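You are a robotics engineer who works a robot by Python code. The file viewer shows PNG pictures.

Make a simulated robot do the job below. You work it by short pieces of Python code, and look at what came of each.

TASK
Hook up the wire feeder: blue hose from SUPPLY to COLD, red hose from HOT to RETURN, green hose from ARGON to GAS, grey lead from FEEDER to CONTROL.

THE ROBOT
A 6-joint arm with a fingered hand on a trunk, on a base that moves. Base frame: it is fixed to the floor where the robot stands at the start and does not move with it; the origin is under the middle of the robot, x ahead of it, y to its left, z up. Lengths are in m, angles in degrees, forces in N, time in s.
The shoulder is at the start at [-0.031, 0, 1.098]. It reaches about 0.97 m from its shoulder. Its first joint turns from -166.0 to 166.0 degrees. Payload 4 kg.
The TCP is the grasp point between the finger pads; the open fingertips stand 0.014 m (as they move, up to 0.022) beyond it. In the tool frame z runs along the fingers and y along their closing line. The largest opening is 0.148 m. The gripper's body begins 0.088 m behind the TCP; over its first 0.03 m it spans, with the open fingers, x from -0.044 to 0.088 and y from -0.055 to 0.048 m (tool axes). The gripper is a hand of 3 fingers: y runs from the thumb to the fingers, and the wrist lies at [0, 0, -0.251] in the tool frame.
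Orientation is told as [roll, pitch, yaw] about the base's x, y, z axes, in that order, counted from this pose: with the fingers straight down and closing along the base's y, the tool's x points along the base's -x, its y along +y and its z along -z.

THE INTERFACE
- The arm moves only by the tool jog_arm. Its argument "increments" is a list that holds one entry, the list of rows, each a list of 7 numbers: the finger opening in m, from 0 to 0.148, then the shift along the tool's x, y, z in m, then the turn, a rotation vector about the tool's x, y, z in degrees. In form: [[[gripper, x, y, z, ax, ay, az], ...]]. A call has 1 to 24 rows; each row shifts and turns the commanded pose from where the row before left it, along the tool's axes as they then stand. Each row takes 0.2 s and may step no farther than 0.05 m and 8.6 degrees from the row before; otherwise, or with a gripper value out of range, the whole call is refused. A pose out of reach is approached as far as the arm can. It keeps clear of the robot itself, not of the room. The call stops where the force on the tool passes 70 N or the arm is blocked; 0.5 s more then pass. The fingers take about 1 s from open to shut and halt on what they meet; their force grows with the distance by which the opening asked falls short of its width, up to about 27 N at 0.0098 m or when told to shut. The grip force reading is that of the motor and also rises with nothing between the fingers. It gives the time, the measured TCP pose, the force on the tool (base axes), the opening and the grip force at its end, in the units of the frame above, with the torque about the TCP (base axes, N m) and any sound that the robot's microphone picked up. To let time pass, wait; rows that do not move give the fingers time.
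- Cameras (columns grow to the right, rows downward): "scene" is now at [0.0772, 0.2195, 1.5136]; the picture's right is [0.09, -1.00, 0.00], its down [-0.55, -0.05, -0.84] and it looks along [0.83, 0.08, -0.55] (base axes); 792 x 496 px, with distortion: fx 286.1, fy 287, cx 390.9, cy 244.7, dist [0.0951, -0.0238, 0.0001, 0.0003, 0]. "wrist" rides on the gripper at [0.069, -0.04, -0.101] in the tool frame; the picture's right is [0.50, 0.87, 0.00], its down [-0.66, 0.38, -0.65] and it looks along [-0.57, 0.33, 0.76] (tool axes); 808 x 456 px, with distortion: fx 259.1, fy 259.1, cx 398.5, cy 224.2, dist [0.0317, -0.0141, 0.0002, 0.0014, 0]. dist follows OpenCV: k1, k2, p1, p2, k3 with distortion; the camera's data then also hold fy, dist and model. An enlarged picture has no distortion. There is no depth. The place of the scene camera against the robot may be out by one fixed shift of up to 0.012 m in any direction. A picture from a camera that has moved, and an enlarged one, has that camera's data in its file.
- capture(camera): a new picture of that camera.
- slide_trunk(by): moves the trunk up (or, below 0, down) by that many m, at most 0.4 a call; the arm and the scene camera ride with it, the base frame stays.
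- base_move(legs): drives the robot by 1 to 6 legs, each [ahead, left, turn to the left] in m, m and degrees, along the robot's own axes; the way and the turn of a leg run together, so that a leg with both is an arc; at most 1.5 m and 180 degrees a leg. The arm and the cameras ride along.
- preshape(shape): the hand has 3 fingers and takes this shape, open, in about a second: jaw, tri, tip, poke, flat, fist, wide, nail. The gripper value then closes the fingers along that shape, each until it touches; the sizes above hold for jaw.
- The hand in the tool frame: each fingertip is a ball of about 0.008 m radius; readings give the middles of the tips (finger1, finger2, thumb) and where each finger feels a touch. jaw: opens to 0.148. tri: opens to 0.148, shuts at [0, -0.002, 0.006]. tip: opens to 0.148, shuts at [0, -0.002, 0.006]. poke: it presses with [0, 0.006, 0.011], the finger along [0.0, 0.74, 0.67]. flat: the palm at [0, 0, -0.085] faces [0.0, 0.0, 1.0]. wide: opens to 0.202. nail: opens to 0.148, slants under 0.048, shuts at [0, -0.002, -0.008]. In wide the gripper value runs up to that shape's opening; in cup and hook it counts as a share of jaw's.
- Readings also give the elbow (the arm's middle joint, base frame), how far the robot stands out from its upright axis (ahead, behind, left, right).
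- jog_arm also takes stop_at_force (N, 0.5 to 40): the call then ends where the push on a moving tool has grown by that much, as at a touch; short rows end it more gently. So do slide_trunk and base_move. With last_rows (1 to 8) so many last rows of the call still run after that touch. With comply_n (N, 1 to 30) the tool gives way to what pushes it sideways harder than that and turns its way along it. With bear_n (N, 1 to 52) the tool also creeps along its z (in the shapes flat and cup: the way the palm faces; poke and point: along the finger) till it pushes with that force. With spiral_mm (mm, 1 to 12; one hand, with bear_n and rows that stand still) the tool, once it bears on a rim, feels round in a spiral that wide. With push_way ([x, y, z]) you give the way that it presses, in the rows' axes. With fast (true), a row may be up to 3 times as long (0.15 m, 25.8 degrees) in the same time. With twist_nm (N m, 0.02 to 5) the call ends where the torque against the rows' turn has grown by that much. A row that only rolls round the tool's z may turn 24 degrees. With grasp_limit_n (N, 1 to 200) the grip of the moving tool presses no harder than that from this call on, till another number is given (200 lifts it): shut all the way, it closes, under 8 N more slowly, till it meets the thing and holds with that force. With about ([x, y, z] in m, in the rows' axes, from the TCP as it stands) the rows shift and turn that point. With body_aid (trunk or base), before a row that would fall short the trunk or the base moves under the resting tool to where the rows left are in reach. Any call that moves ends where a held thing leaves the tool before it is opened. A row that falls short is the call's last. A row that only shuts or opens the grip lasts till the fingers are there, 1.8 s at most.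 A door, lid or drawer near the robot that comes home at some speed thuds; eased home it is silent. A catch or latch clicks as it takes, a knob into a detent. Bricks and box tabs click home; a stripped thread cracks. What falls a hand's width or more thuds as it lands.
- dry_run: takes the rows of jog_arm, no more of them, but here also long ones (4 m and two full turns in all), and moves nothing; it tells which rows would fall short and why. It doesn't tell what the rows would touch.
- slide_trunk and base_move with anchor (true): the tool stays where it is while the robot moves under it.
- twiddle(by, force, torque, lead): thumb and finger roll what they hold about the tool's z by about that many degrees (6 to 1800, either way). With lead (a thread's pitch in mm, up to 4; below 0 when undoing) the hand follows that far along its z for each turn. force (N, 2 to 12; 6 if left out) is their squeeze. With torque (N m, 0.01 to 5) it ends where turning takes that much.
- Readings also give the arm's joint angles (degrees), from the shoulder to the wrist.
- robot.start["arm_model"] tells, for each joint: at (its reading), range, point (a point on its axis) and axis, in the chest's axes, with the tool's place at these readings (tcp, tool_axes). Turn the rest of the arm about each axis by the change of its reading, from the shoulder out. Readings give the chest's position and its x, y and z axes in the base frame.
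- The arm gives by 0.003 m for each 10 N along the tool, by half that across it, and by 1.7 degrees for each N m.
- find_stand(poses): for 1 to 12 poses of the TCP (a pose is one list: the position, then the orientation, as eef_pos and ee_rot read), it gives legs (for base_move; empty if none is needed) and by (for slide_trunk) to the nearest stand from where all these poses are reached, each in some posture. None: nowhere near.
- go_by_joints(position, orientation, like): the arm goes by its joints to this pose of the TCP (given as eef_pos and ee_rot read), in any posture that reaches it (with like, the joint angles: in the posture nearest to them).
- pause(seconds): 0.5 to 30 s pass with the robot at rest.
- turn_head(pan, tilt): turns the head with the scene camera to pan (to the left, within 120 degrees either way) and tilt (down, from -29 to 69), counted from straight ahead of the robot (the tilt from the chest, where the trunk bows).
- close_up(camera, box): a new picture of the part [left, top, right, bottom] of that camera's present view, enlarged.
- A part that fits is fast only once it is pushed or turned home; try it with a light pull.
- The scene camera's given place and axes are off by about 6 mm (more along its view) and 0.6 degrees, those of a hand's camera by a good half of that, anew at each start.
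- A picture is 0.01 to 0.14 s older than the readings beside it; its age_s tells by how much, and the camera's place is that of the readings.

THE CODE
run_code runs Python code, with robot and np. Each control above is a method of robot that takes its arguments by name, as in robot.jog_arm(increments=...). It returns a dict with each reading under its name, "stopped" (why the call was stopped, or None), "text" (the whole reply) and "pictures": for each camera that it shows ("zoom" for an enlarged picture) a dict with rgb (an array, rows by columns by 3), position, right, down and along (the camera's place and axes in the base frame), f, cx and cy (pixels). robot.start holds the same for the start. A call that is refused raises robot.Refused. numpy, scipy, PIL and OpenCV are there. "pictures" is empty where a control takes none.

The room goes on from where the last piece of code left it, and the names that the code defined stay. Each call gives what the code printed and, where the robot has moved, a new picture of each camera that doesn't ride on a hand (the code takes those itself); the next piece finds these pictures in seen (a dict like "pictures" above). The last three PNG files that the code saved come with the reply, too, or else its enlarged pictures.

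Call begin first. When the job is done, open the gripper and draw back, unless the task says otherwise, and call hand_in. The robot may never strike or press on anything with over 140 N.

Request:
begin()

```text
The code runs in /workdir/runs/start0.
clock: 0.0
eef_pos: [0.2325, 0.2561, 1.3507]
ee_rot: [0.0, -0.1, 0.1]
ft_force: [0.8, -0.7, 0.7]
wrist_torque: [-0.03, 0.02, 0.0]
finger_gap: 0.1479
gripper_force: 0.1
shape: jaw
fingertips: [[0.0712, 0.0409, 0.0058], [-0.0705, 0.0411, 0.0062], [0.0004, -0.0819, 0.006]]
joint angles: [-54.5, -5.0, 0.0, 73.7, -7.5, 105.9, -37.9]
elbow: [0.0295, 0.0015, 1.4691]
trunk travel left (down, up): [-0.25, 0.067]
robot x, y, heading: [-0.0005, -0.0006, -0.0]
stands out: [0.315, 0.293, 0.327, 0.26]
chest position: [-0.0608, -0.0001, 1.1023]
chest axes: [[0.988, 0.0, -0.1542], [0.0, 1.0, 0.0], [0.1542, 0.0, 0.988]]
head pan, tilt: [5.2, 33.3]
at 0 s; pictures: scene
```

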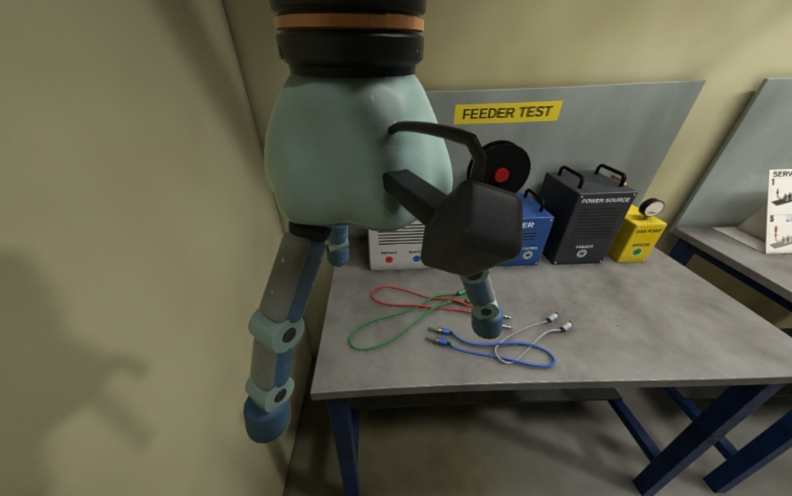

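```python
s=robot.start
for k,v in s.items():
    if k not in('pictures','text'): print(k,v)
print({k:(v if k!='rgb' else v.shape) for k,v in s['pictures']['scene'].items()})
from PIL import Image
w=robot.capture(camera='wrist')
print(w['text'])
Image.fromarray(w['pictures']['wrist']['rgb']).save('w.png')
```

```text
stopped None
clock 0.0
eef_pos [0.2325, 0.2561, 1.3507]
ee_rot [0.0, -0.1, 0.1]
ft_force [0.8, -0.7, 0.7]
wrist_torque [-0.03, 0.02, 0.0]
finger_gap 0.1479
gripper_force 0.1
shape jaw
fingertips [[0.0712, 0.0409, 0.0058], [-0.0705, 0.0411, 0.0062], [0.0004, -0.0819, 0.006]]
joint angles [-54.5, -5.0, 0.0, 73.7, -7.5, 105.9, -37.9]
elbow [0.0295, 0.0015, 1.4691]
trunk travel left (down, up) [-0.25, 0.067]
robot x, y, heading [-0.0005, -0.0006, -0.0]
stands out [0.315, 0.293, 0.327, 0.26]
chest position [-0.0608, -0.0001, 1.1023]
chest axes [[0.988, 0.0, -0.1542], [0.0, 1.0, 0.0], [0.1542, 0.0, 0.988]]
head pan, tilt [5.2, 33.3]
arm_model {'at': [-54.51, -4.97, 0.0, 73.74, -7.55, 105.87, -37.87], 'range': [[-164.0, 164.0], [-84.0, 118.0], [0.0, 0.0], [2.0, 147.0], [-164.0, 164.0], [-115.0, 115.0], [-172.0, 172.0]], 'point': [[0.03, 0.0, -0.1675], [0.03, 0.0, 0.0], [0.0244, -0.0079, 0.1119], [0.0332, 0.0045, 0.3763], [0.085, 0.0772, 0.4518], [0.2122, 0.2555, 0.5368], [0.2231, 0.2556, 0.4677]], 'axis': [[0.0, 0.0, -1.0], [-0.8142, 0.5806, 0.0], [0.0, 0.0, 0.0], [-0.8142, 0.5806, 0.0], [0.5412, 0.7589, 0.362], [-0.7795, 0.6143, -0.1224], [0.1553, 0.0002, -0.9879]], 'slides': [False, False, False, False, False, False, False], 'tcp': [0.2512, 0.2556, 0.2892], 'tool_axes': [[-0.9879, 0.0005, -0.1553], [0.0005, 1.0, 0.0003], [0.1553, 0.0002, -0.9879]]}
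{'position': array([0.0772, 0.2195, 1.5136]), 'right': array([ 0.0908, -0.9959,  0.    ]), 'down': array([-0.5462, -0.0498, -0.8362]), 'along': array([ 0.8327,  0.076 , -0.5484]), 'f': 286.1, 'cx': 390.9, 'cy': 244.7, 'fy': 287.0, 'dist': array([ 0.0951, -0.0238,  0.0001,  0.0003,  0.    ]), 'model': 'radial', 'age_s': 0.038, 'rgb': (496, 792, 3)}
taken
at 0 s; pictures: w.png
```

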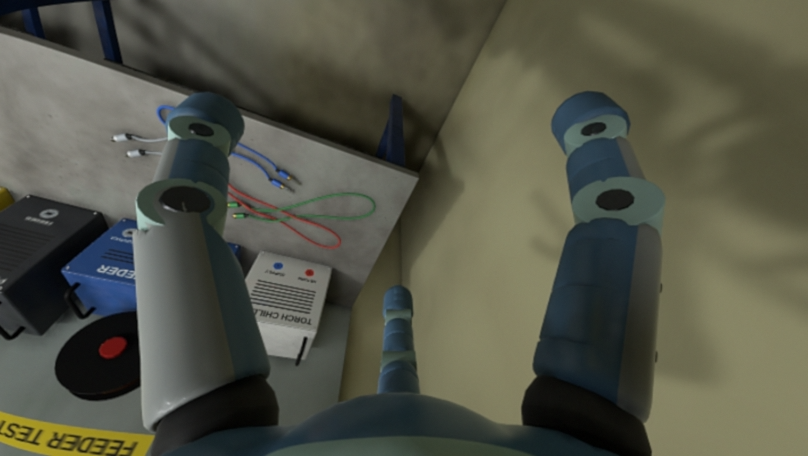

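```python
import cv2, json, time
from scipy.spatial.transform import Rotation as Rot
R0=np.diag([-1.,1,-1])
def rpy2R(r): return Rot.from_euler('xyz',r,degrees=True).as_matrix()@R0
def R2rpy(R): return Rot.from_matrix(R@R0.T).as_euler('xyz',degrees=True)
def save(p,name): Image.fromarray(p['rgb']).save(name)
def ray(p,u,v):
    f=p['f'];fy=p.get('fy',f)
    K=np.array([[f,0,p['cx']],[0,fy,p['cy']],[0,0,1.]])
    d=np.array(p.get('dist',np.zeros(5)),float)
    x,y=cv2.undistortPointsIter(np.array([[[u,v]]],float),K,d,None,None,(3,50,1e-9))[0,0]
    r=np.array(p['along'])+x*np.array(p['right'])+y*np.array(p['down'])
    return np.array(p['position']),r/np.linalg.norm(r)
def proj(p,X):
    X=np.atleast_2d(X)-np.array(p['position'])
    c=np.stack([X@p['right'],X@p['down'],X@p['along']],1)
    f=p['f'];fy=p.get('fy',f)
    K=np.array([[f,0,p['cx']],[0,fy,p['cy']],[0,0,1.]])
    d=np.array(p.get('dist',np.zeros(5)),float)
    return cv2.projectPoints(c,np.zeros(3),np.zeros(3),K,d)[0][:,0]
def onz(p,u,v,z):
    o,r=ray(p,u,v); return o+r*(z-o[2])/r[2]
def tri(obs):
    A=np.zeros((3,3));b=np.zeros(3);L=[]
    for p,u,v in obs:
        o,r=ray(p,u,v);M=np.eye(3)-np.outer(r,r);A+=M;b+=M@o;L.append((o,M))
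    X=np.linalg.solve(A,b)
    return X,[round(float(np.linalg.norm(M@(X-o))),4) for o,M in L]
def zoom(cam,box,name=None):
    r=robot.close_up(camera=cam,box=[int(b) for b in box]);p=r['pictures']['zoom']
    if name: save(p,name)
    return p
def cap(cam,name=None):
    p=robot.capture(camera=cam)['pictures'][cam]
    if name: save(p,name)
    return p
np.set_printoptions(precision=4,suppress=True,linewidth=150)
z=zoom('scene',[330,230,600,400],'a.png')
print(z['rgb'].shape,{k:v for k,v in z.items() if k!='rgb'})
z=zoom('scene',[500,150,700,280],'b.png')
print(w['pictures']['wrist'].keys())
ps=s['pictures']['scene'];pw=w['pictures']['wrist']
print(tri([(ps,311,394),(pw,419,175)]))
print(tri([(ps,389,259),(pw,310,272)]))
```

```text
(498, 792, 3) {'position': array([0.0772, 0.2195, 1.5136]), 'right': array([ 0.0908, -0.9959,  0.    ]), 'down': array([-0.5462, -0.0498, -0.8362]), 'along': array([ 0.8327,  0.076 , -0.5484]), 'f': 862.7, 'cx': 184.7, 'cy': 43.9, 'age_s': 0.038}
dict_keys(['position', 'right', 'down', 'along', 'f', 'cx', 'cy', 'fy', 'dist', 'model', 'age_s', 'rgb'])
(array([0.4317, 0.4331, 0.8651]), [0.0009, 0.0009])
(array([0.7119, 0.2822, 1.0459]), [0.002, 0.002])
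at 0 s; pictures: a.png, b.png
```

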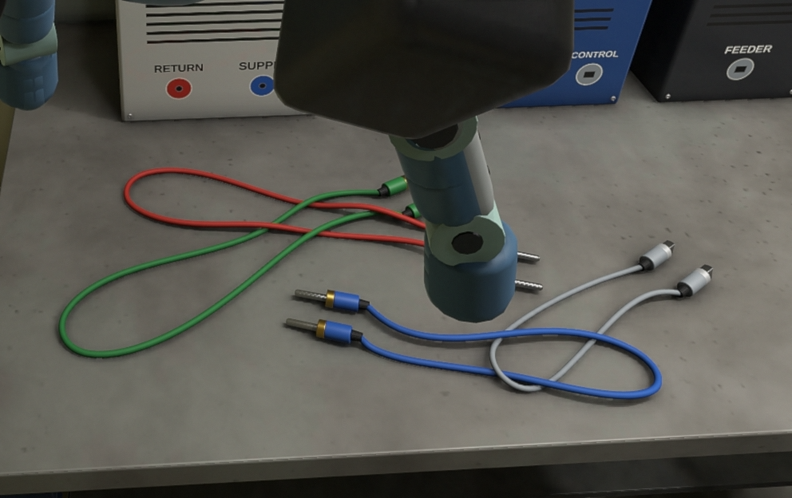

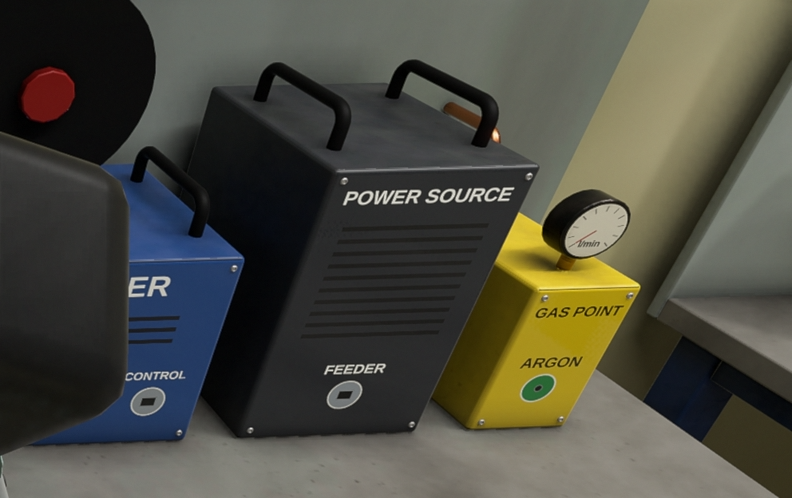

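```python
ST={'last':s,'g':0.148}
def upd(r):
    ST['last']=r; return r
def pose(r=None):
    r=r or ST['last']; return np.array(r['eef_pos'],float),rpy2R(r['ee_rot'])
def rows_to(p0,Ra,p1,Rb,g,step=0.04,astep=7.5,n=None):
    rv=Rot.from_matrix(Ra.T@Rb).as_rotvec()
    if n is None: n=max(1,int(np.ceil(max(np.linalg.norm(p1-p0)/step,np.degrees(np.linalg.norm(rv))/astep))))
    rows=[];Rc=Ra.copy()
    for i in range(n):
        d=Rc.T@((p1-p0)/n)
        rows.append([float(g)]+[float(x) for x in d]+[float(x) for x in np.degrees(rv)/n])
        Rc=Rc@Rot.from_rotvec(rv/n).as_matrix()
    return rows
def brief(r):
    print('t',r['clock'],'pos',r['eef_pos'],'rot',r['ee_rot'],'F',r['ft_force'],'T',r['wrist_torque'],'gap',r['finger_gap'],'gf',r['gripper_force'],'J',r['joint angles'],'STOP:' if r['stopped'] else '',r['stopped'] or '')
def jog(rows,quiet=False,**kw):
    for i in range(0,len(rows),24):
        r=upd(robot.jog_arm(increments=[rows[i:i+24]],**kw))
        if r['stopped']: break
    ST['g']=rows[-1][0]
    if not quiet: brief(r)
    return r
def move(p=None,R=None,g=None,step=0.04,astep=7.5,n=None,quiet=False,**kw):
    p0,Ra=pose()
    p1=p0 if p is None else np.array(p,float)
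    Rb=Ra if R is None else (rpy2R(R) if np.ndim(R)==1 else R)
    g=ST['g'] if g is None else g
    return jog(rows_to(p0,Ra,p1,Rb,g,step,astep,n),quiet=quiet,**kw)
def dry(p,R,g=None):
    p0,Ra=pose();Rb=(rpy2R(R) if np.ndim(R)==1 else R)
    rows=rows_to(p0,Ra,np.array(p,float),Rb,ST['g'] if g is None else g,n=12)
    r=robot.dry_run(increments=[rows]);print(r['text']);return r
dry([0.33,-0.2,1.3],[0,0,0])
r=move([0.33,-0.2,1.3],[0,0,0])
print(r['text'])
pw2=cap('wrist','w.png')
```

```text
every row is in reach
fingertips at the last pose, as now bent (base frame): [[0.258, -0.159, 1.293], [0.4, -0.16, 1.293], [0.329, -0.283, 1.293]]
t 2.9 pos [0.3254, -0.1984, 1.3007] rot [0.2, -0.1, 0.0] F [0.4, -0.6, 0.6] T [-0.01, 0.01, -0.03] gap 0.1479 gf 0.1 J [35.1, -2.5, 0.0, 77.5, 5.3, 97.7, -124.0]  
clock: 2.9
eef_pos: [0.3254, -0.1984, 1.3007]
ee_rot: [0.2, -0.1, 0.0]
ft_force: [0.4, -0.6, 0.6]
wrist_torque: [-0.01, 0.01, -0.03]
finger_gap: 0.1479
gripper_force: 0.1
shape: jaw
fingertips: [[0.0712, 0.0409, 0.0058], [-0.0705, 0.0411, 0.0062], [0.0004, -0.0819, 0.006]]
joint angles: [35.1, -2.5, 0.0, 77.5, 5.3, 97.7, -124.0]
elbow: [0.0434, -0.0129, 1.4678]
joints allow a turn about the tool's z of: [290.0, -40.0]
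trunk travel left (down, up): [-0.25, 0.067]
robot x, y, heading: [-0.0005, -0.0006, -0.0]
stands out: [0.409, 0.293, 0.327, 0.289]
chest position: [-0.0608, -0.0002, 1.1023]
chest axes: [[0.988, 0.0, -0.1542], [0.0, 1.0, 0.0], [0.1542, 0.0, 0.988]]
head pan, tilt: [5.2, 33.3]
at 3 s; pictures: scene, w.png
```

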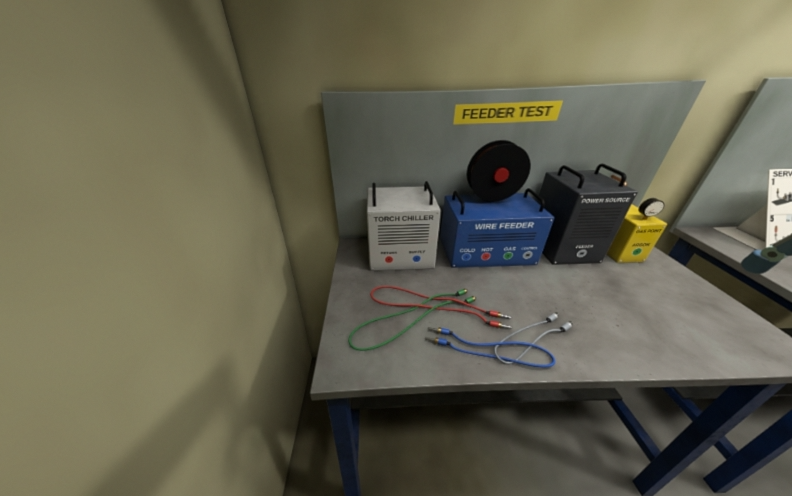

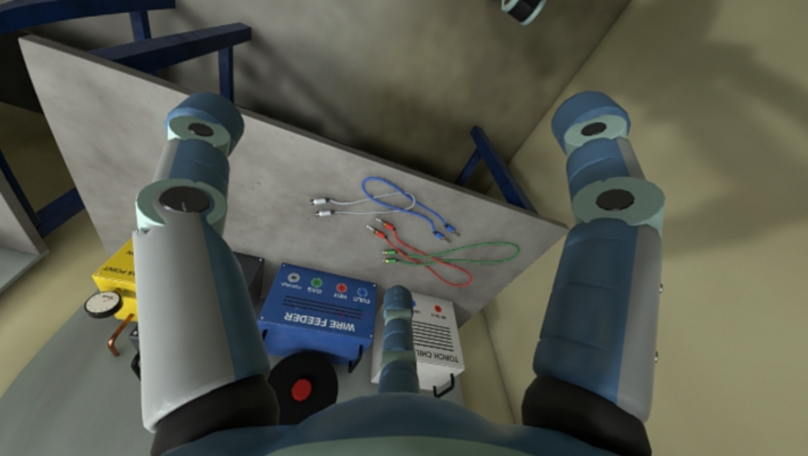

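```python
ps=seen['scene']
za=zoom('scene',[340,275,590,385],'a.png')
zb=zoom('scene',[360,200,670,290],'b.png')
zc=zoom('wrist',[280,160,540,320],'c.png')
```

```text
at 3 s; pictures: a.png, b.png, c.png
```

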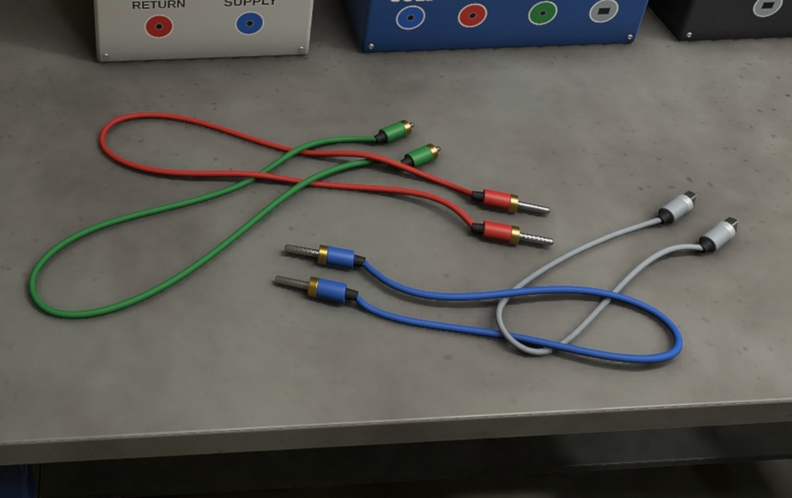

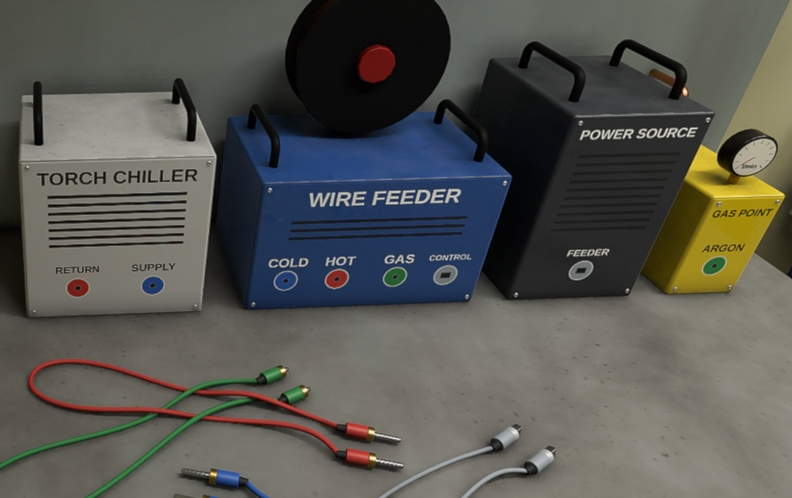

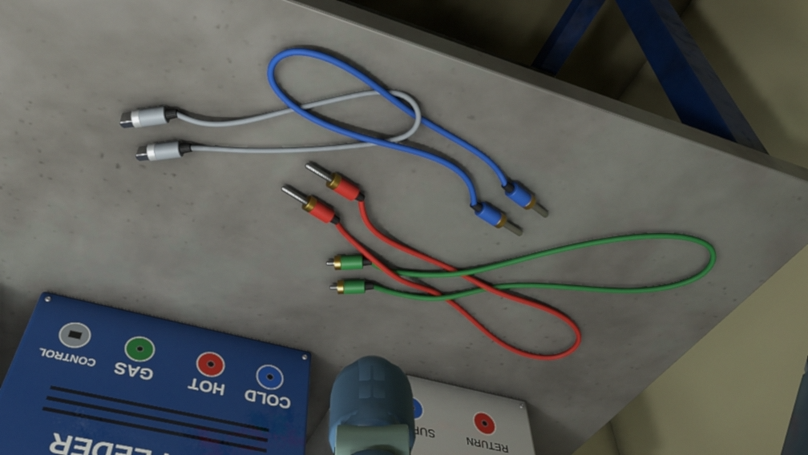

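```python
for n,a,b in [('RETURN',(77.5,288),(484,424)),('COLD',(286,281),(269.5,377)),('HOT',(337,279.5),(210,364)),('GAS',(395,277),(139.5,349)),('CONTROL',(445,275),(74.5,335)),('fscrew',(254.5,304),(304,356)),('fscrew2',(466,297),(48,299))]:
    print(n,tri([(zb,*a),(zc,*b)]))
for n,a,b in [('blue far',(340,256),(490,214)),('blue near',(331,291),(520,194)),('red far',(497,201),(322,209)),('red near',(499,232),(346,187)),('green far',(394,132),(353,287)),('green near',(421,155),(351,262)),('grey far',(677,208),(166,151)),('grey near',(718,236),(149,117))]:
    print(n,tri([(za,*a),(zc,*b)]))
z1=zoom('scene',[400,280,520,335],'a.png')
z2=zoom('scene',[480,305,580,375],'b.png')
z3=zoom('wrist',[380,215,480,295],'c.png')
```

```text
RETURN (array([0.9108, 0.3033, 0.8993]), [0.0007, 0.0007])
COLD (array([0.9439, 0.0245, 0.9052]), [0.0009, 0.0009])
HOT (array([ 0.9533, -0.0444,  0.9057]), [0.0007, 0.0007])
GAS (array([ 0.9628, -0.1225,  0.9079]), [0.0009, 0.0009])
CONTROL (array([ 0.973 , -0.1908,  0.9083]), [0.001, 0.001])
fscrew (array([0.9375, 0.0624, 0.8677]), [0.0016, 0.0016])
fscrew2 (array([ 0.9777, -0.2296,  0.8708]), [0.0005, 0.0005])
blue far (array([0.636 , 0.1181, 0.8654]), [0.0003, 0.0003])
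blue near (array([0.5997, 0.1279, 0.8644]), [0.0003, 0.0003])
red far (array([ 0.712 , -0.0303,  0.8669]), [0.0005, 0.0005])
red near (array([ 0.6738, -0.0242,  0.8679]), [0.0002, 0.0002])
green far (array([0.8001, 0.0536, 0.8648]), [0.0003, 0.0003])
green near (array([0.7654, 0.0316, 0.8671]), [0.0013, 0.0013])
grey far (array([ 0.7125, -0.1889,  0.8733]), [0.0, 0.0])
grey near (array([ 0.6849, -0.2147,  0.8708]), [0.0005, 0.0005])
at 3 s; pictures: a.png, b.png, c.png
```

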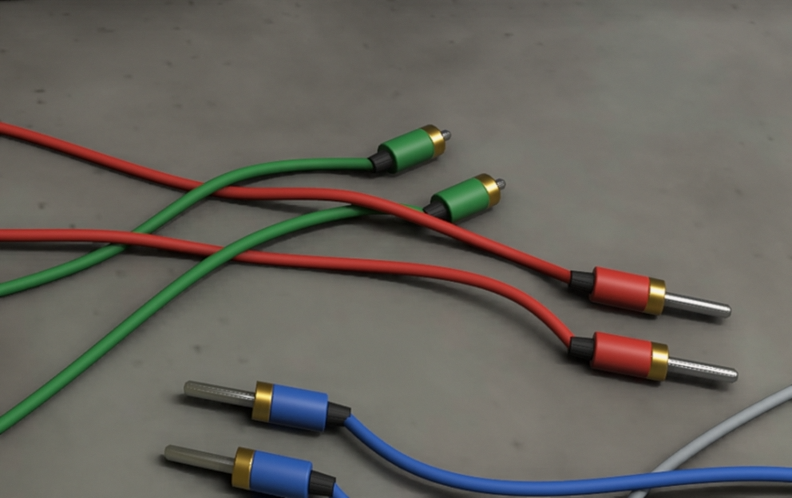

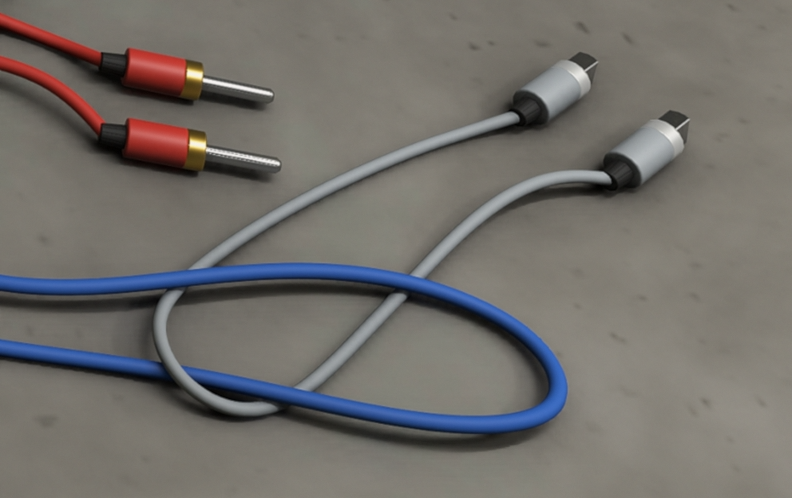

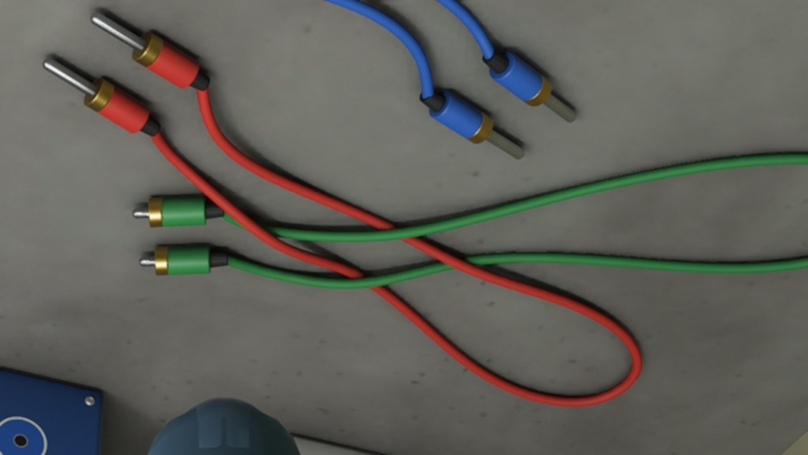

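```python
ims=[]
for sh in ['jaw','tri','tip','nail']:
    upd(robot.preshape(shape=sh))
    for g in [0.06,0.04,0.03,0.018,0.008]:
        r=jog([[g,0,0,0,0,0,0]],quiet=True)
        print(sh,g,r['finger_gap'],r['fingertips'])
        if g==0.018: ims.append(cap('wrist')['rgb'])
Image.fromarray(np.vstack([np.hstack(ims[:2]),np.hstack(ims[2:])])).save('a.png')
```

```text
jaw 0.06 0.0588 [[0.0329, 0.0176, 0.0063], [-0.0321, 0.018, 0.0055], [0.0003, -0.0386, 0.0063]]
jaw 0.04 0.0401 [[0.0226, 0.013, 0.0047], [-0.0231, 0.0129, 0.0047], [-0.0004, -0.0275, 0.0066]]
jaw 0.03 0.0273 [[0.0172, 0.0096, 0.0061], [-0.0171, 0.0093, 0.0044], [0.0004, -0.0207, 0.0055]]
jaw 0.018 0.0188 [[0.0129, 0.008, 0.005], [-0.0136, 0.008, 0.0055], [0.0005, -0.0171, 0.0058]]
jaw 0.008 0.0083 [[0.007, 0.004, 0.0045], [-0.0066, 0.0037, 0.0044], [0.0006, -0.0088, 0.0042]]
tri 0.06 0.0599 [[0.0329, 0.0189, 0.0058], [-0.0324, 0.0185, 0.0057], [0.0001, -0.0369, 0.0058]]
tri 0.04 0.0387 [[0.0231, 0.0143, 0.0057], [-0.0233, 0.0126, 0.0051], [0.0004, -0.0269, 0.0063]]
tri 0.03 0.0285 [[0.0185, 0.0115, 0.0062], [-0.0197, 0.0105, 0.0061], [0.0, -0.0231, 0.0064]]
tri 0.018 0.0177 [[0.0129, 0.0076, 0.0054], [-0.0133, 0.0064, 0.0043], [0.0001, -0.0158, 0.0049]]
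tri 0.008 0.0085 [[0.0087, 0.0055, 0.0053], [-0.0084, 0.0063, 0.0051], [0.0003, -0.0111, 0.0057]]
tip 0.06 0.0601 [[0.0319, 0.0195, 0.0064], [-0.0327, 0.0187, 0.0058], [0.0004, -0.0382, 0.0053]]
tip 0.04 0.0393 [[0.0236, 0.0135, 0.0061], [-0.0234, 0.0126, 0.0056], [-0.0001, -0.0274, 0.0061]]
tip 0.03 0.0286 [[0.0163, 0.0094, 0.0038], [-0.0153, 0.0091, 0.0045], [0.0006, -0.0216, 0.0049]]
tip 0.018 0.0179 [[0.0131, 0.0082, 0.0053], [-0.0134, 0.0074, 0.0053], [-0.0001, -0.0159, 0.0041]]
tip 0.008 0.0099 [[0.0071, 0.0043, 0.0033], [-0.0066, 0.0037, 0.0031], [-0.0002, -0.009, 0.0047]]
nail 0.06 0.0577 [[0.0243, 0.0136, -0.0031], [-0.0248, 0.0141, -0.0034], [-0.0001, -0.0324, -0.0024]]
nail 0.04 0.0396 [[0.0236, 0.0139, -0.0073], [-0.0243, 0.0136, -0.0079], [0.0001, -0.0285, -0.0078]]
nail 0.03 0.0291 [[0.0182, 0.0111, -0.0089], [-0.0175, 0.0104, -0.0097], [0.0005, -0.0232, -0.009]]
nail 0.018 0.0169 [[0.0127, 0.0067, -0.0082], [-0.0133, 0.0073, -0.0096], [-0.0006, -0.0157, -0.0092]]
nail 0.008 0.0076 [[0.0071, 0.0042, -0.0107], [-0.0073, 0.004, -0.0112], [0.0001, -0.0099, -0.0101]]
at 34 s; pictures: scene, a.png
```

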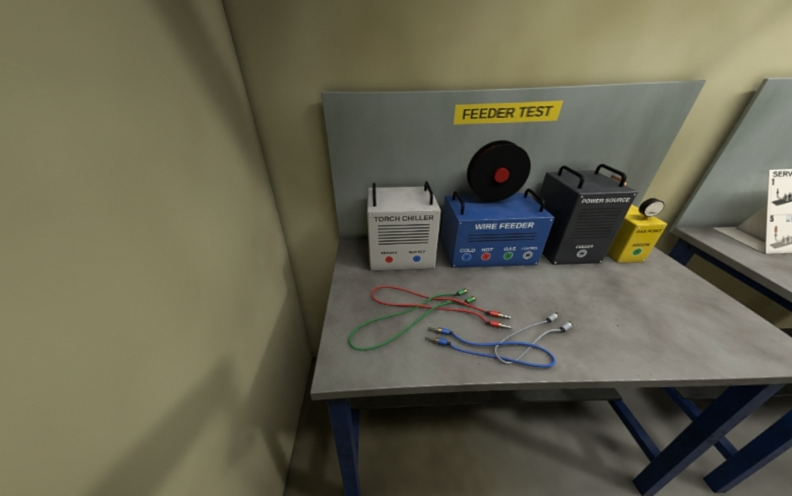

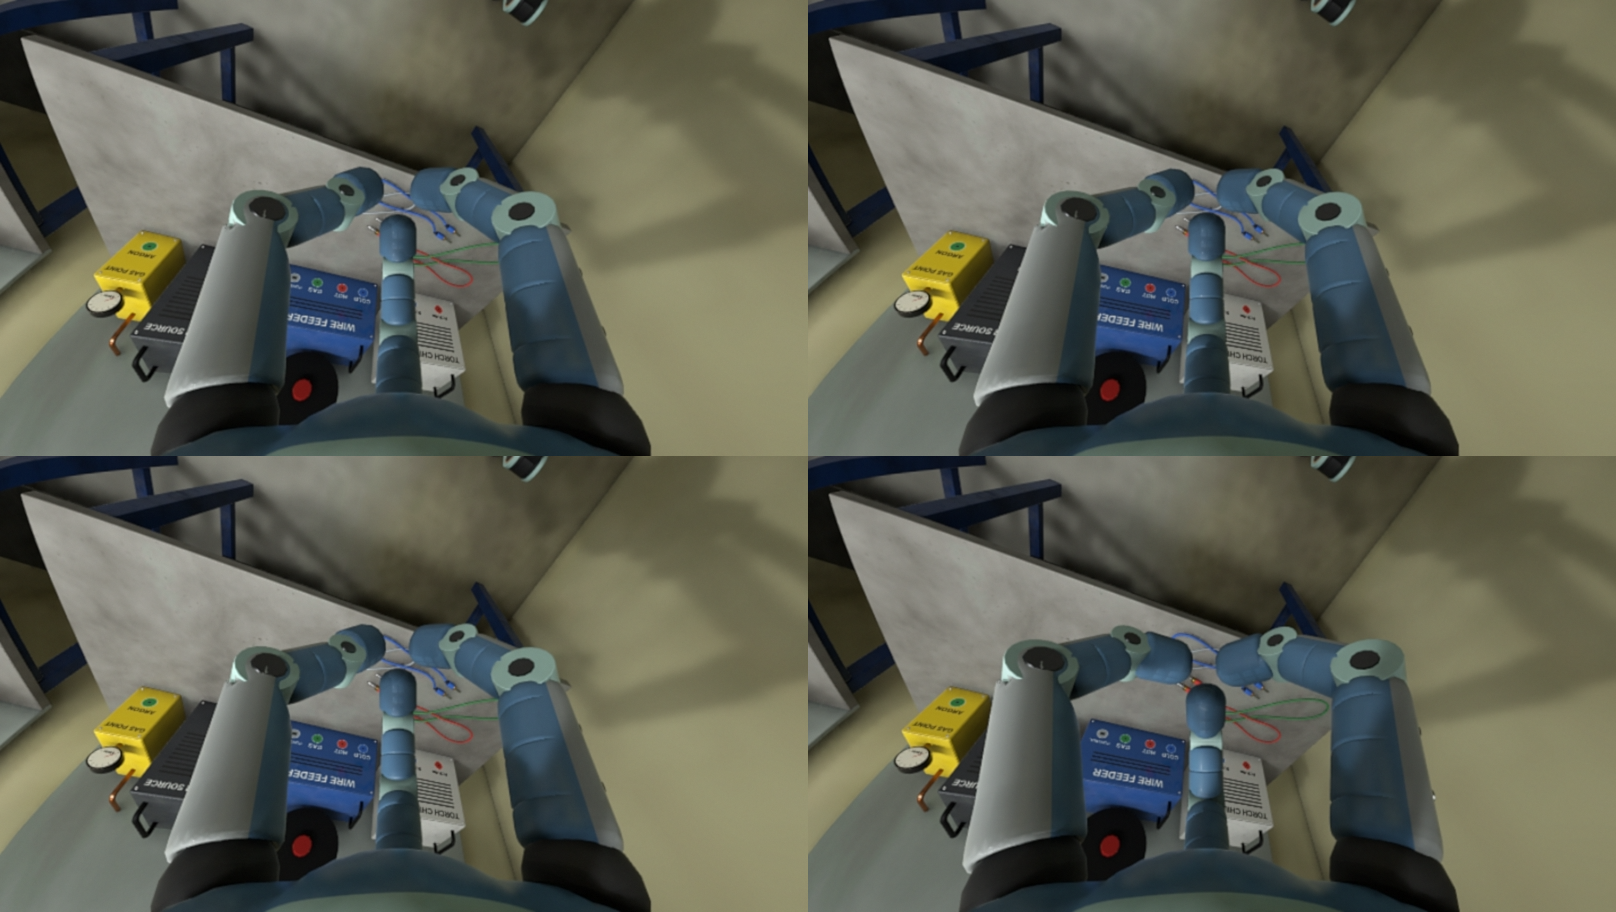

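```python
upd(robot.preshape(shape='jaw')); ST['g']=0.148
def Rgrasp(az,th,spin=0,el=0):
    # plug pointing to azimuth az (deg), hand leaning back th from vertical, thumb on top/front
    a=np.array([np.cos(np.radians(az)),np.sin(np.radians(az)),0]);u=np.array([0,0,1.])
    t=np.radians(th)
    z=np.sin(t)*a-np.cos(t)*u;y=-(np.cos(t)*a+np.sin(t)*u);x=np.cross(y,z)
    return np.stack([x,y,z],1)@Rot.from_euler('z',spin,degrees=True).as_matrix()
def P(p,R): return [float(x) for x in p]+[float(x) for x in R2rpy(R)]
poses=[P([0.90,0.205,0.905],Rgrasp(7,55)),P([0.92,0.02,0.905],Rgrasp(7,55)),P([0.636,0.118,0.866],Rgrasp(80,55)),P([0.89,0.30,0.905],Rgrasp(7,55))]
print(robot.find_stand(poses=poses)['text'])
r=upd(robot.turn_head(pan=-30,tilt=69));save(r['pictures']['scene'],'a.png') if r['pictures'] else cap('scene','a.png')
r=upd(robot.turn_head(pan=-25,tilt=38))
```

```text
legs: [[0.225, 0.0, 0.0]]
by: 0.0
at 38 s; pictures: scene, a.png
```

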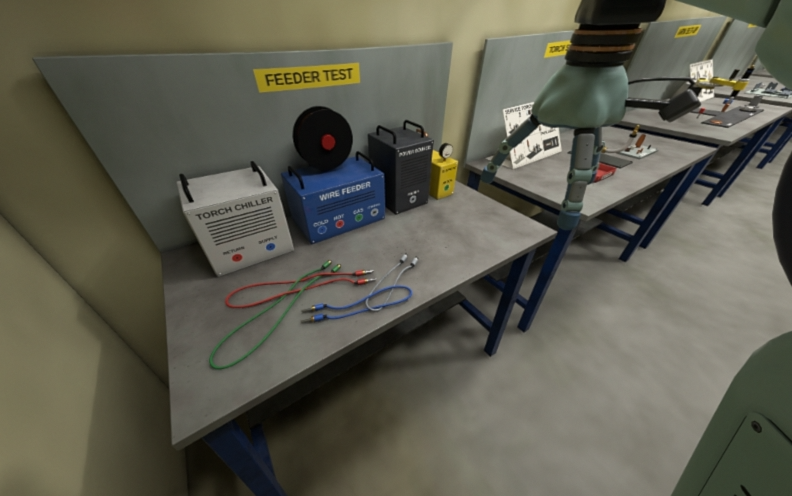

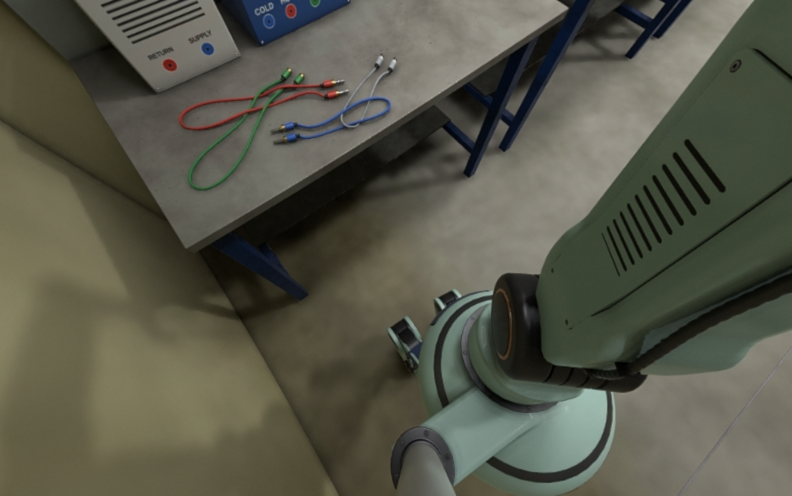

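```python
r=upd(robot.base_move(legs=[[0,0,7.0],[0.2,-0.04,0]]))
print(r['text'])
AM=s['arm_model']
def fk(q,r=None):
    r=r or ST['last']
    T=np.eye(4);pts=[]
    for i in range(7):
        ax=np.array(AM['axis'][i]);pt=np.array(AM['point'][i])
        pts.append(T[:3,:3]@pt+T[:3,3])
        if np.linalg.norm(ax)==0: continue
        Rm=Rot.from_rotvec(ax/np.linalg.norm(ax)*np.radians(q[i]-AM['at'][i])).as_matrix()
        M=np.eye(4);M[:3,:3]=Rm;M[:3,3]=pt-Rm@pt;T=T@M
    C=np.array(r['chest axes']).T;c=np.array(r['chest position'])
    p=C@(T[:3,:3]@np.array(AM['tcp'])+T[:3,3])+c
    R=C@T[:3,:3]@np.array(AM['tool_axes']).T
    return p,R,[C@x+c for x in pts]
p,R,_=fk(r['joint angles']);print(p,R2rpy(R))
from scipy.optimize import least_squares
IDX=[0,1,3,4,5,6]
def ik(p,R,q0=None,r=None):
    r=r or ST['last'];q0=np.array(r['joint angles'] if q0 is None else q0,float)
    def f(x):
        q=q0.copy();q[IDX]=x;pp,RR,_=fk(q,r)
        return np.r_[(pp-p)*5,Rot.from_matrix(RR.T@R).as_rotvec()]
    o=least_squares(f,q0[IDX]);q=q0.copy();q[IDX]=o.x
    return q,np.linalg.norm(o.fun)
def path(wps,q0=None,n=8):
    p0,Ra=pose() if q0 is None else fk(q0)[:2];q=np.array(ST['last']['joint angles'] if q0 is None else q0,float)
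    for p1,Rb in wps:
        p1=np.array(p1,float);rv=Rot.from_matrix(Ra.T@Rb).as_rotvec();mn=999
        for k in range(1,n+1):
            q,e=ik(p0+(p1-p0)*k/n,Ra@Rot.from_rotvec(rv*k/n).as_matrix(),q);mn=min(mn,abs(q[5]))
        ok=all(AM['range'][i][0]<=q[i]<=AM['range'][i][1] for i in IDX)
        print(np.round(p1,3),np.round(q[IDX]),'err %.3f'%e,'min|J6| %.0f'%mn,'' if ok else 'LIMIT')
        p0,Ra=p1,Rb
    return q
upd(robot.turn_head(pan=-15,tilt=42));
```

```text
clock: 40.1
eef_pos: [0.5466, -0.1726, 1.2998]
ee_rot: [0.1, 0.0, 6.8]
ft_force: [-0.3, 0.4, -0.2]
wrist_torque: [-0.05, 0.05, -0.01]
finger_gap: 0.1478
gripper_force: 0.0
shape: jaw
fingertips: [[0.0698, 0.0405, 0.0054], [-0.071, 0.0396, 0.0056], [-0.0001, -0.0817, 0.0059]]
joint angles: [35.0, -2.5, 0.0, 77.6, 5.2, 97.5, -123.9]
elbow: [0.2471, -0.0237, 1.4678]
trunk travel left (down, up): [-0.25, 0.067]
robot x, y, heading: [0.1966, -0.0155, 7.1]
stands out: [0.41, 0.293, 0.361, 0.289]
chest position: [0.1391, -0.0229, 1.1019]
chest axes: [[0.9809, 0.1183, -0.1545], [-0.1197, 0.9928, 0.0001], [0.1534, 0.0183, 0.988]]
head pan, tilt: [-25.0, 38.0]
[ 0.5476 -0.1735  1.298 ] [ 0.0328 -0.0968  6.7833]
at 41 s; pictures: scene
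```

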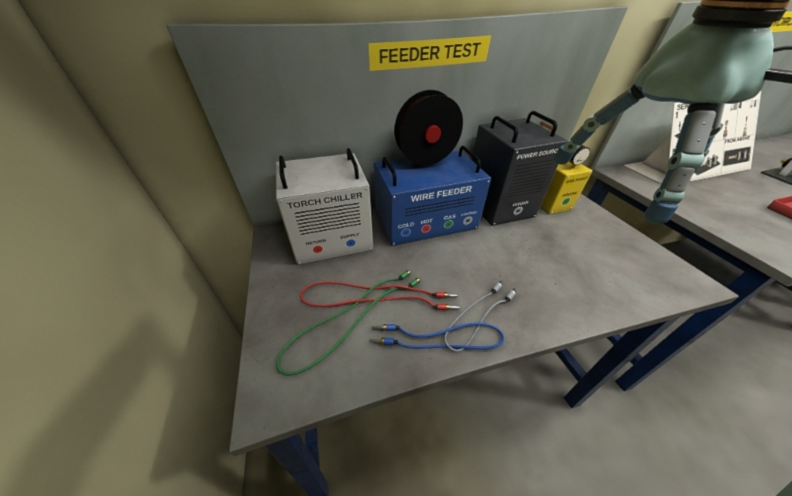

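```python
ps=seen['scene']
z1=zoom('scene',[355,305,425,355],'a.png')
for sp in (0,120,-120):
    print('spin',sp)
    path([([0.62,0.03,1.02],Rgrasp(80,55,sp)),([0.636,0.118,0.866],Rgrasp(80,55,sp)),([0.66,0.0,1.1],Rgrasp(60,55,sp)),([0.75,-0.3,1.35],Rgrasp(7,55,sp)),([0.8,0.2,1.0],Rgrasp(7,55,sp)),([0.9,0.205,0.905],Rgrasp(7,55,sp)),([0.92,0.02,0.905],Rgrasp(7,55,sp))])
```

```text
spin 0
[0.62 0.03 1.02] [  28.   19.  116.   63.   72. -322.] err 0.000 min|J6| 58 LIMIT
[0.636 0.118 0.866] [  15.   38.  116.   81.   58. -339.] err 0.000 min|J6| 58 LIMIT
[0.66 0.   1.1 ] [  31.    8.  116.   70.   66. -306.] err 0.000 min|J6| 59 LIMIT
[ 0.75 -0.3   1.35] [  52.   10.   72.   54.   61. -244.] err 0.000 min|J6| 61 LIMIT
[0.8 0.2 1. ] [ -18.   23.  111.  225.   23. -394.] err 0.000 min|J6| 6 LIMIT
[0.9   0.205 0.905] [ -14.   44.   89.  218.   20. -390.] err 0.000 min|J6| 20 LIMIT
[0.92  0.02  0.905] [   5.   42.   93.  165.   19. -348.] err 0.000 min|J6| 19 LIMIT
spin 120
[0.62 0.03 1.02] [  28.   19.  116.   63.   72. -202.] err 0.000 min|J6| 70 LIMIT
[0.636 0.118 0.866] [  15.   38.  116.   81.   58. -219.] err 0.000 min|J6| 58 LIMIT
[0.66 0.   1.1 ] [  31.    8.  116.   70.   66. -186.] err 0.000 min|J6| 59 LIMIT
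[ 0.75 -0.3   1.35] [  52.   10.   72.   54.   61. -124.] err 0.000 min|J6| 61 
[0.8 0.2 1. ] [ -18.   23.  111.  225.   23. -274.] err 0.000 min|J6| 6 LIMIT
[0.9   0.205 0.905] [ -14.   44.   89.  218.   20. -270.] err 0.000 min|J6| 20 LIMIT
[0.92  0.02  0.905] [   5.   42.   93.  165.   19. -228.] err 0.000 min|J6| 19 LIMIT
spin -120
[0.62 0.03 1.02] [ 28.  19. 116.  63.  72. -82.] err 0.000 min|J6| 72 
[0.636 0.118 0.866] [ 15.  38. 116.  81.  58. -99.] err 0.000 min|J6| 58 
[0.66 0.   1.1 ] [ 31.   8. 116.  70.  66. -66.] err 0.000 min|J6| 59 
[ 0.75 -0.3   1.35] [52. 10. 72. 54. 61. -4.] err 0.000 min|J6| 61 
[0.8 0.2 1. ] [ -18.   23.  111.  225.   23. -154.] err 0.000 min|J6| 6 LIMIT
[0.9   0.205 0.905] [ -14.   44.   89.  218.   20. -150.] err 0.000 min|J6| 20 LIMIT
[0.92  0.02  0.905] [   5.   42.   93.  165.   19. -108.] err 0.000 min|J6| 19 LIMIT
at 41 s; pictures: a.png
```

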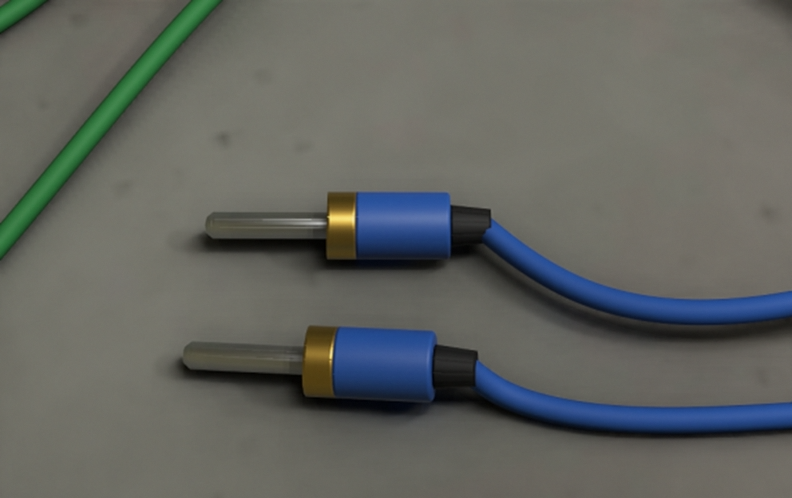

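```python
for nm,pts in [('Bf',[(205,225),(328,226),(356,226),(451,226),(490,226),(400,192),(400,259)]),('Bn',[(183,356),(305,362),(335,363),(434,367),(476,368)])]:
    X=[onz(z1,u,v,0.866) for u,v in pts];print(nm,np.array(X),[round(np.linalg.norm(X[i+1]-X[i]),4) for i in range(len(X)-1)]);d=X[0]-X[3];print(np.degrees(np.arctan2(d[1],d[0])))
Rg=Rgrasp(80,55,-120)
q,e=ik(np.array([0.62,0.03,1.2]),Rg,[28,10,0,100,-110,-70,100]);print(q,e)
r=upd(robot.go_by_joints(position=[0.62,0.03,1.2],orientation=[float(x) for x in R2rpy(Rg)],like=[float(x) for x in q]));brief(r)
upd(robot.preshape(shape='tri'));ST['g']=0.148
pw=cap('wrist','w.png')
```

```text
Bf [[0.6422 0.1689 0.866 ]
 [0.6377 0.1391 0.866 ]
 [0.6367 0.1323 0.866 ]
 [0.6334 0.1093 0.866 ]
 [0.6321 0.0998 0.866 ]
 [0.6446 0.1203 0.866 ]
 [0.6262 0.1229 0.866 ]] [np.float64(0.0301), np.float64(0.0069), np.float64(0.0233), np.float64(0.0095), np.float64(0.024), np.float64(0.0186)]
81.63590105114906
Bn [[0.608  0.1772 0.866 ]
 [0.6024 0.1488 0.866 ]
 [0.6011 0.1419 0.866 ]
 [0.5968 0.1189 0.866 ]
 [0.5952 0.1092 0.866 ]] [np.float64(0.0289), np.float64(0.0071), np.float64(0.0233), np.float64(0.0099)]
79.16613164000732
[  29.7889    4.0399    0.      103.2627 -122.6388  -86.9183  121.4611] 5.912600158025017e-12
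t 46.0 pos [0.6199, 0.0314, 1.2] rot [35.6, 45.1, -54.9] F [0.9, 0.1, 0.3] T [-0.01, -0.01, 0.0] gap 0.1476 gf 0.0 J [29.8, 4.0, 0.0, 103.6, -122.6, -86.8, 121.3]
at 47 s; pictures: scene, w.png
```

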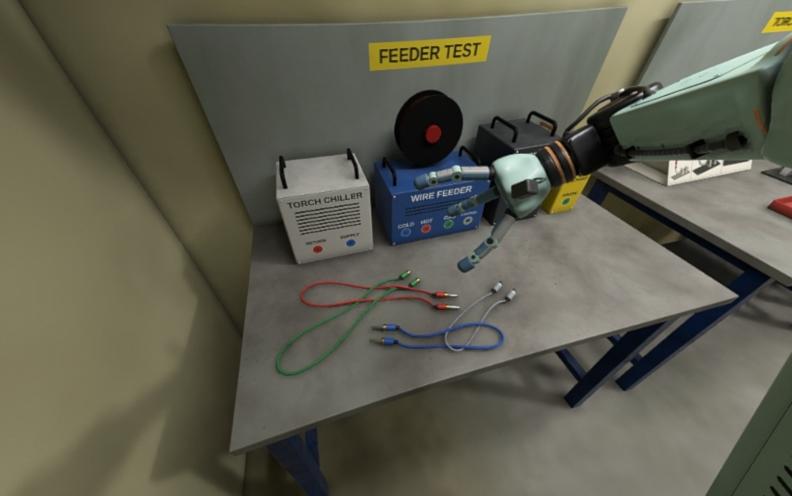

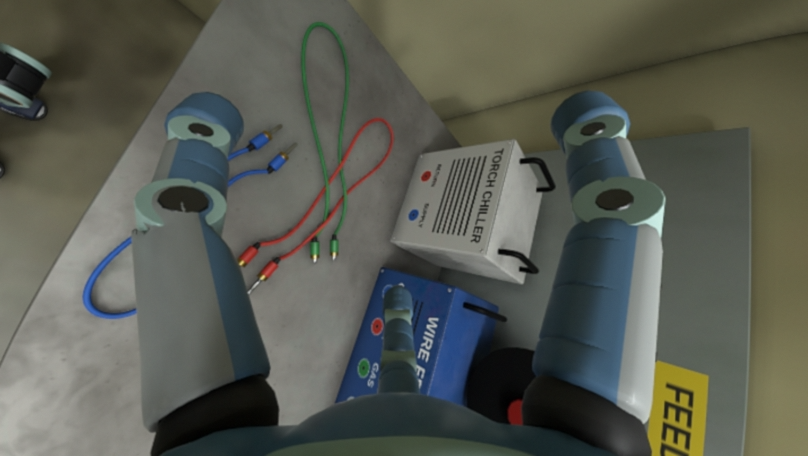

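```python
from PIL import ImageDraw
def ortho(p,xr,yr,z,res=0.001,grid=0.05,name=None,marks=()):
    xs=np.arange(xr[1],xr[0],-res);ys=np.arange(yr[1],yr[0],-res)
    Y,X=np.meshgrid(ys,xs);Pn=np.stack([X.ravel(),Y.ravel(),np.full(X.size,z)],1)
    D=Pn-p['position'];c=np.stack([D@p['right'],D@p['down'],D@p['along']],1)
    x=c[:,0]/c[:,2];y=c[:,1]/c[:,2];d=p.get('dist',np.zeros(5));r2=x*x+y*y;k=1+d[0]*r2+d[1]*r2*r2
    u=p['f']*(x*k+2*d[2]*x*y+d[3]*(r2+2*x*x))+p['cx'];v=p.get('fy',p['f'])*(y*k+d[2]*(r2+2*y*y)+2*d[3]*x*y)+p['cy']
    bad=(c[:,2]<=0)|(r2>3.5);u[bad]=-1;v[bad]=-1
    im=Image.fromarray(cv2.remap(p['rgb'],u.reshape(X.shape).astype('f4'),v.reshape(X.shape).astype('f4'),cv2.INTER_CUBIC))
    dr=ImageDraw.Draw(im,'RGBA')
    if grid:
        for gx in np.arange(np.ceil(xr[0]/grid)*grid,xr[1],grid):
            j=(xr[1]-gx)/res;dr.line([(0,j),(im.width,j)],fill=(255,255,0,60));dr.text((2,j),'%.2f'%gx,fill=(255,255,0,255))
        for gy in np.arange(np.ceil(yr[0]/grid)*grid,yr[1],grid):
            i=(yr[1]-gy)/res;dr.line([(i,0),(i,im.height)],fill=(255,255,0,60));dr.text((i,2),'%.2f'%gy,fill=(255,255,0,255))
    for m in marks:
        i=(yr[1]-m[1])/res;j=(xr[1]-m[0])/res;dr.ellipse([i-2,j-2,i+2,j+2],fill=(255,0,255,255))
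    if name: im.save(name)
    return im
def go(p=None,R=None,g=None,fix=True,**kw):
    r=move(p,R,g,quiet=True,**kw)
    if fix and not r['stopped'] and p is not None:
        pp,RR=pose()
        if np.linalg.norm(pp-np.array(p))>0.0012: r=move(p,R,g,quiet=True,**{k:v for k,v in kw.items() if k!='n'})
    brief(r);return r
def zat(cam,X,half,name=None,asp=None):
    p=cap(cam);u,v=proj(p,X)[0];H,W=p['rgb'].shape[:2];hh=half*H/W
    u=min(max(u,half),W-half);v=min(max(v,hh),H-hh)
    return zoom(cam,[u-half,v-hh,u+half,v+hh],name)
zS=zat('wrist',[0.925,0.25,0.9],70,'a.png')
zB1=zat('wrist',[0.62,0.135,0.866],70,'b.png')
go([0.625,0.07,0.95],Rg,0.04)
zB2=zat('wrist',[0.62,0.135,0.866],110,'c.png')
```

```text
t 49.6 pos [0.6267, 0.0702, 0.9516] rot [35.6, 45.2, -54.8] F [-0.8, 0.9, 0.4] T [-0.01, 0.01, 0.03] gap 0.0393 gf 0.2 J [22.1, 26.2, 0.0, 118.2, -109.6, -64.2, 90.1]
at 50 s; pictures: scene, a.png, b.png, c.png
```

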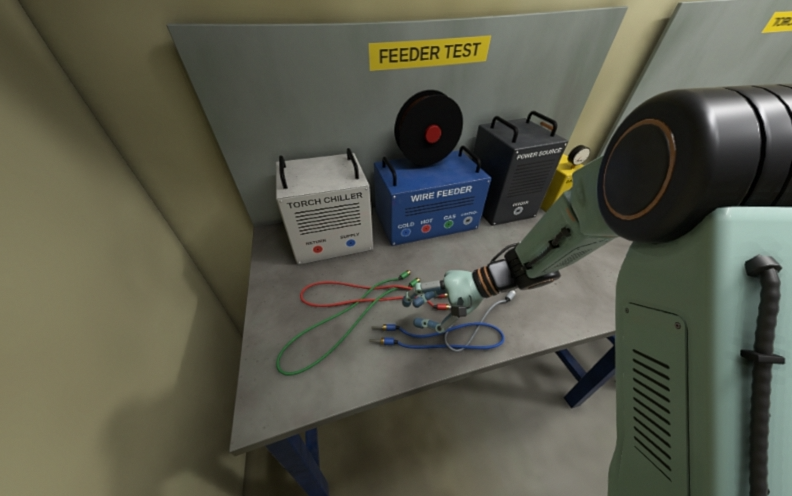

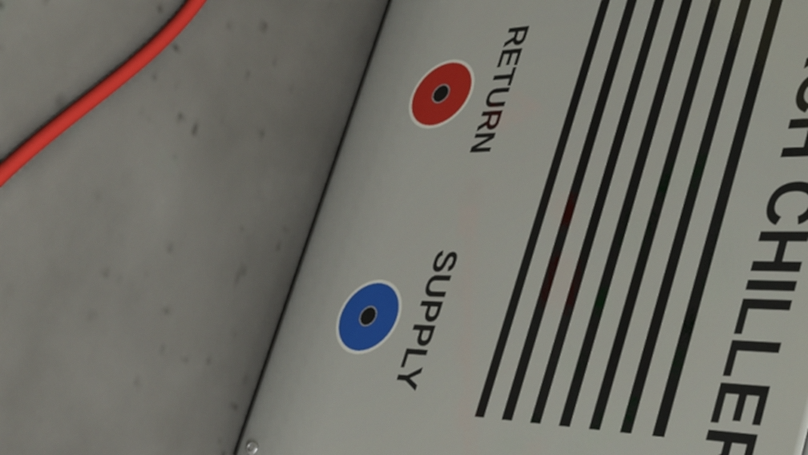

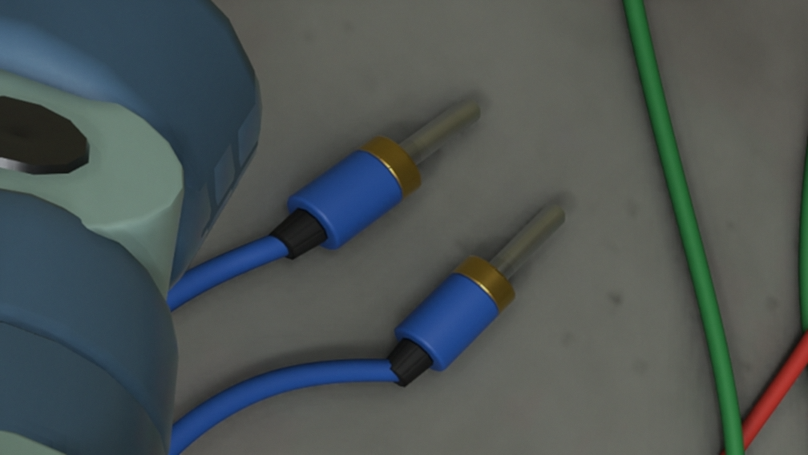

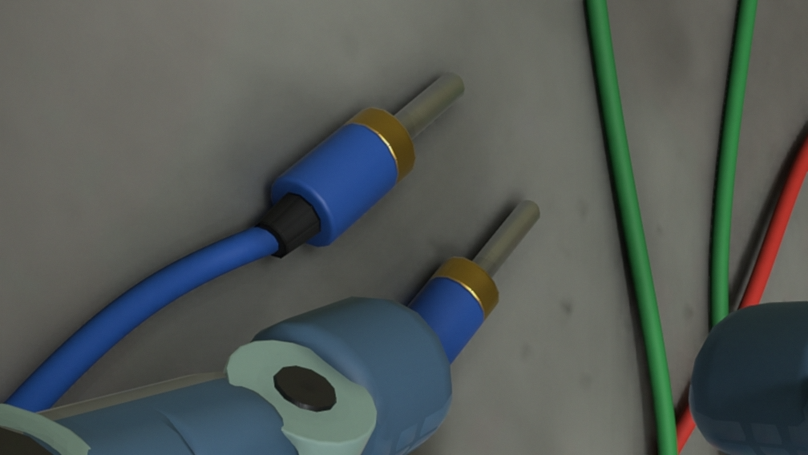

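```python
print('Bf tip',tri([(zB1,559,211),(zB2,529,209)]),tri([(zB1,559,211),(zB2,529,209),(z1,211,225)]))
print('Bn tip',tri([(zB1,473,109),(zB2,452,85)]),tri([(zB1,473,109),(zB2,452,85),(z1,189,356)]))
print('Bf rear',tri([(zB1,398,373),(z1,490,226)]))
print('Bn rear',tri([(zB1,283,244),(zB2,270,238)]),tri([(zB1,283,244),(zB2,270,238),(z1,476,368)]))
print('SUPPLY',tri([(zS,368,316),(zb,152.5,285.5)]),'RETURN',tri([(zS,441,93),(zb,77.5,288),(zc,484,424)]))
ortho(zB2,(0.57,0.68),(0.06,0.2),0.866,0.0002,0.01,'a.png');ortho(zB1,(0.57,0.68),(0.06,0.2),0.866,0.0002,0.01,'b.png');
```

```text
Bf tip (array([0.6508, 0.1738, 0.8538]), [0.0001, 0.0001]) (array([0.6473, 0.1687, 0.8605]), [0.0025, 0.0003, 0.0021])
Bn tip (array([0.6178, 0.1814, 0.8516]), [0.0004, 0.0004]) (array([0.6155, 0.1772, 0.8566]), [0.0023, 0.0002, 0.0025])
Bf rear (array([0.6367, 0.1013, 0.8629]), [0.0031, 0.0031])
Bn rear (array([0.6011, 0.1153, 0.8572]), [0.0002, 0.0002]) (array([0.5981, 0.1109, 0.8654]), [0.0025, 0.0005, 0.003])
SUPPLY (array([0.9161, 0.2036, 0.9078]), [0.0005, 0.0005]) RETURN (array([0.9082, 0.3033, 0.9016]), [0.0022, 0.0006, 0.0021])
at 50 s; pictures: a.png, b.png
```

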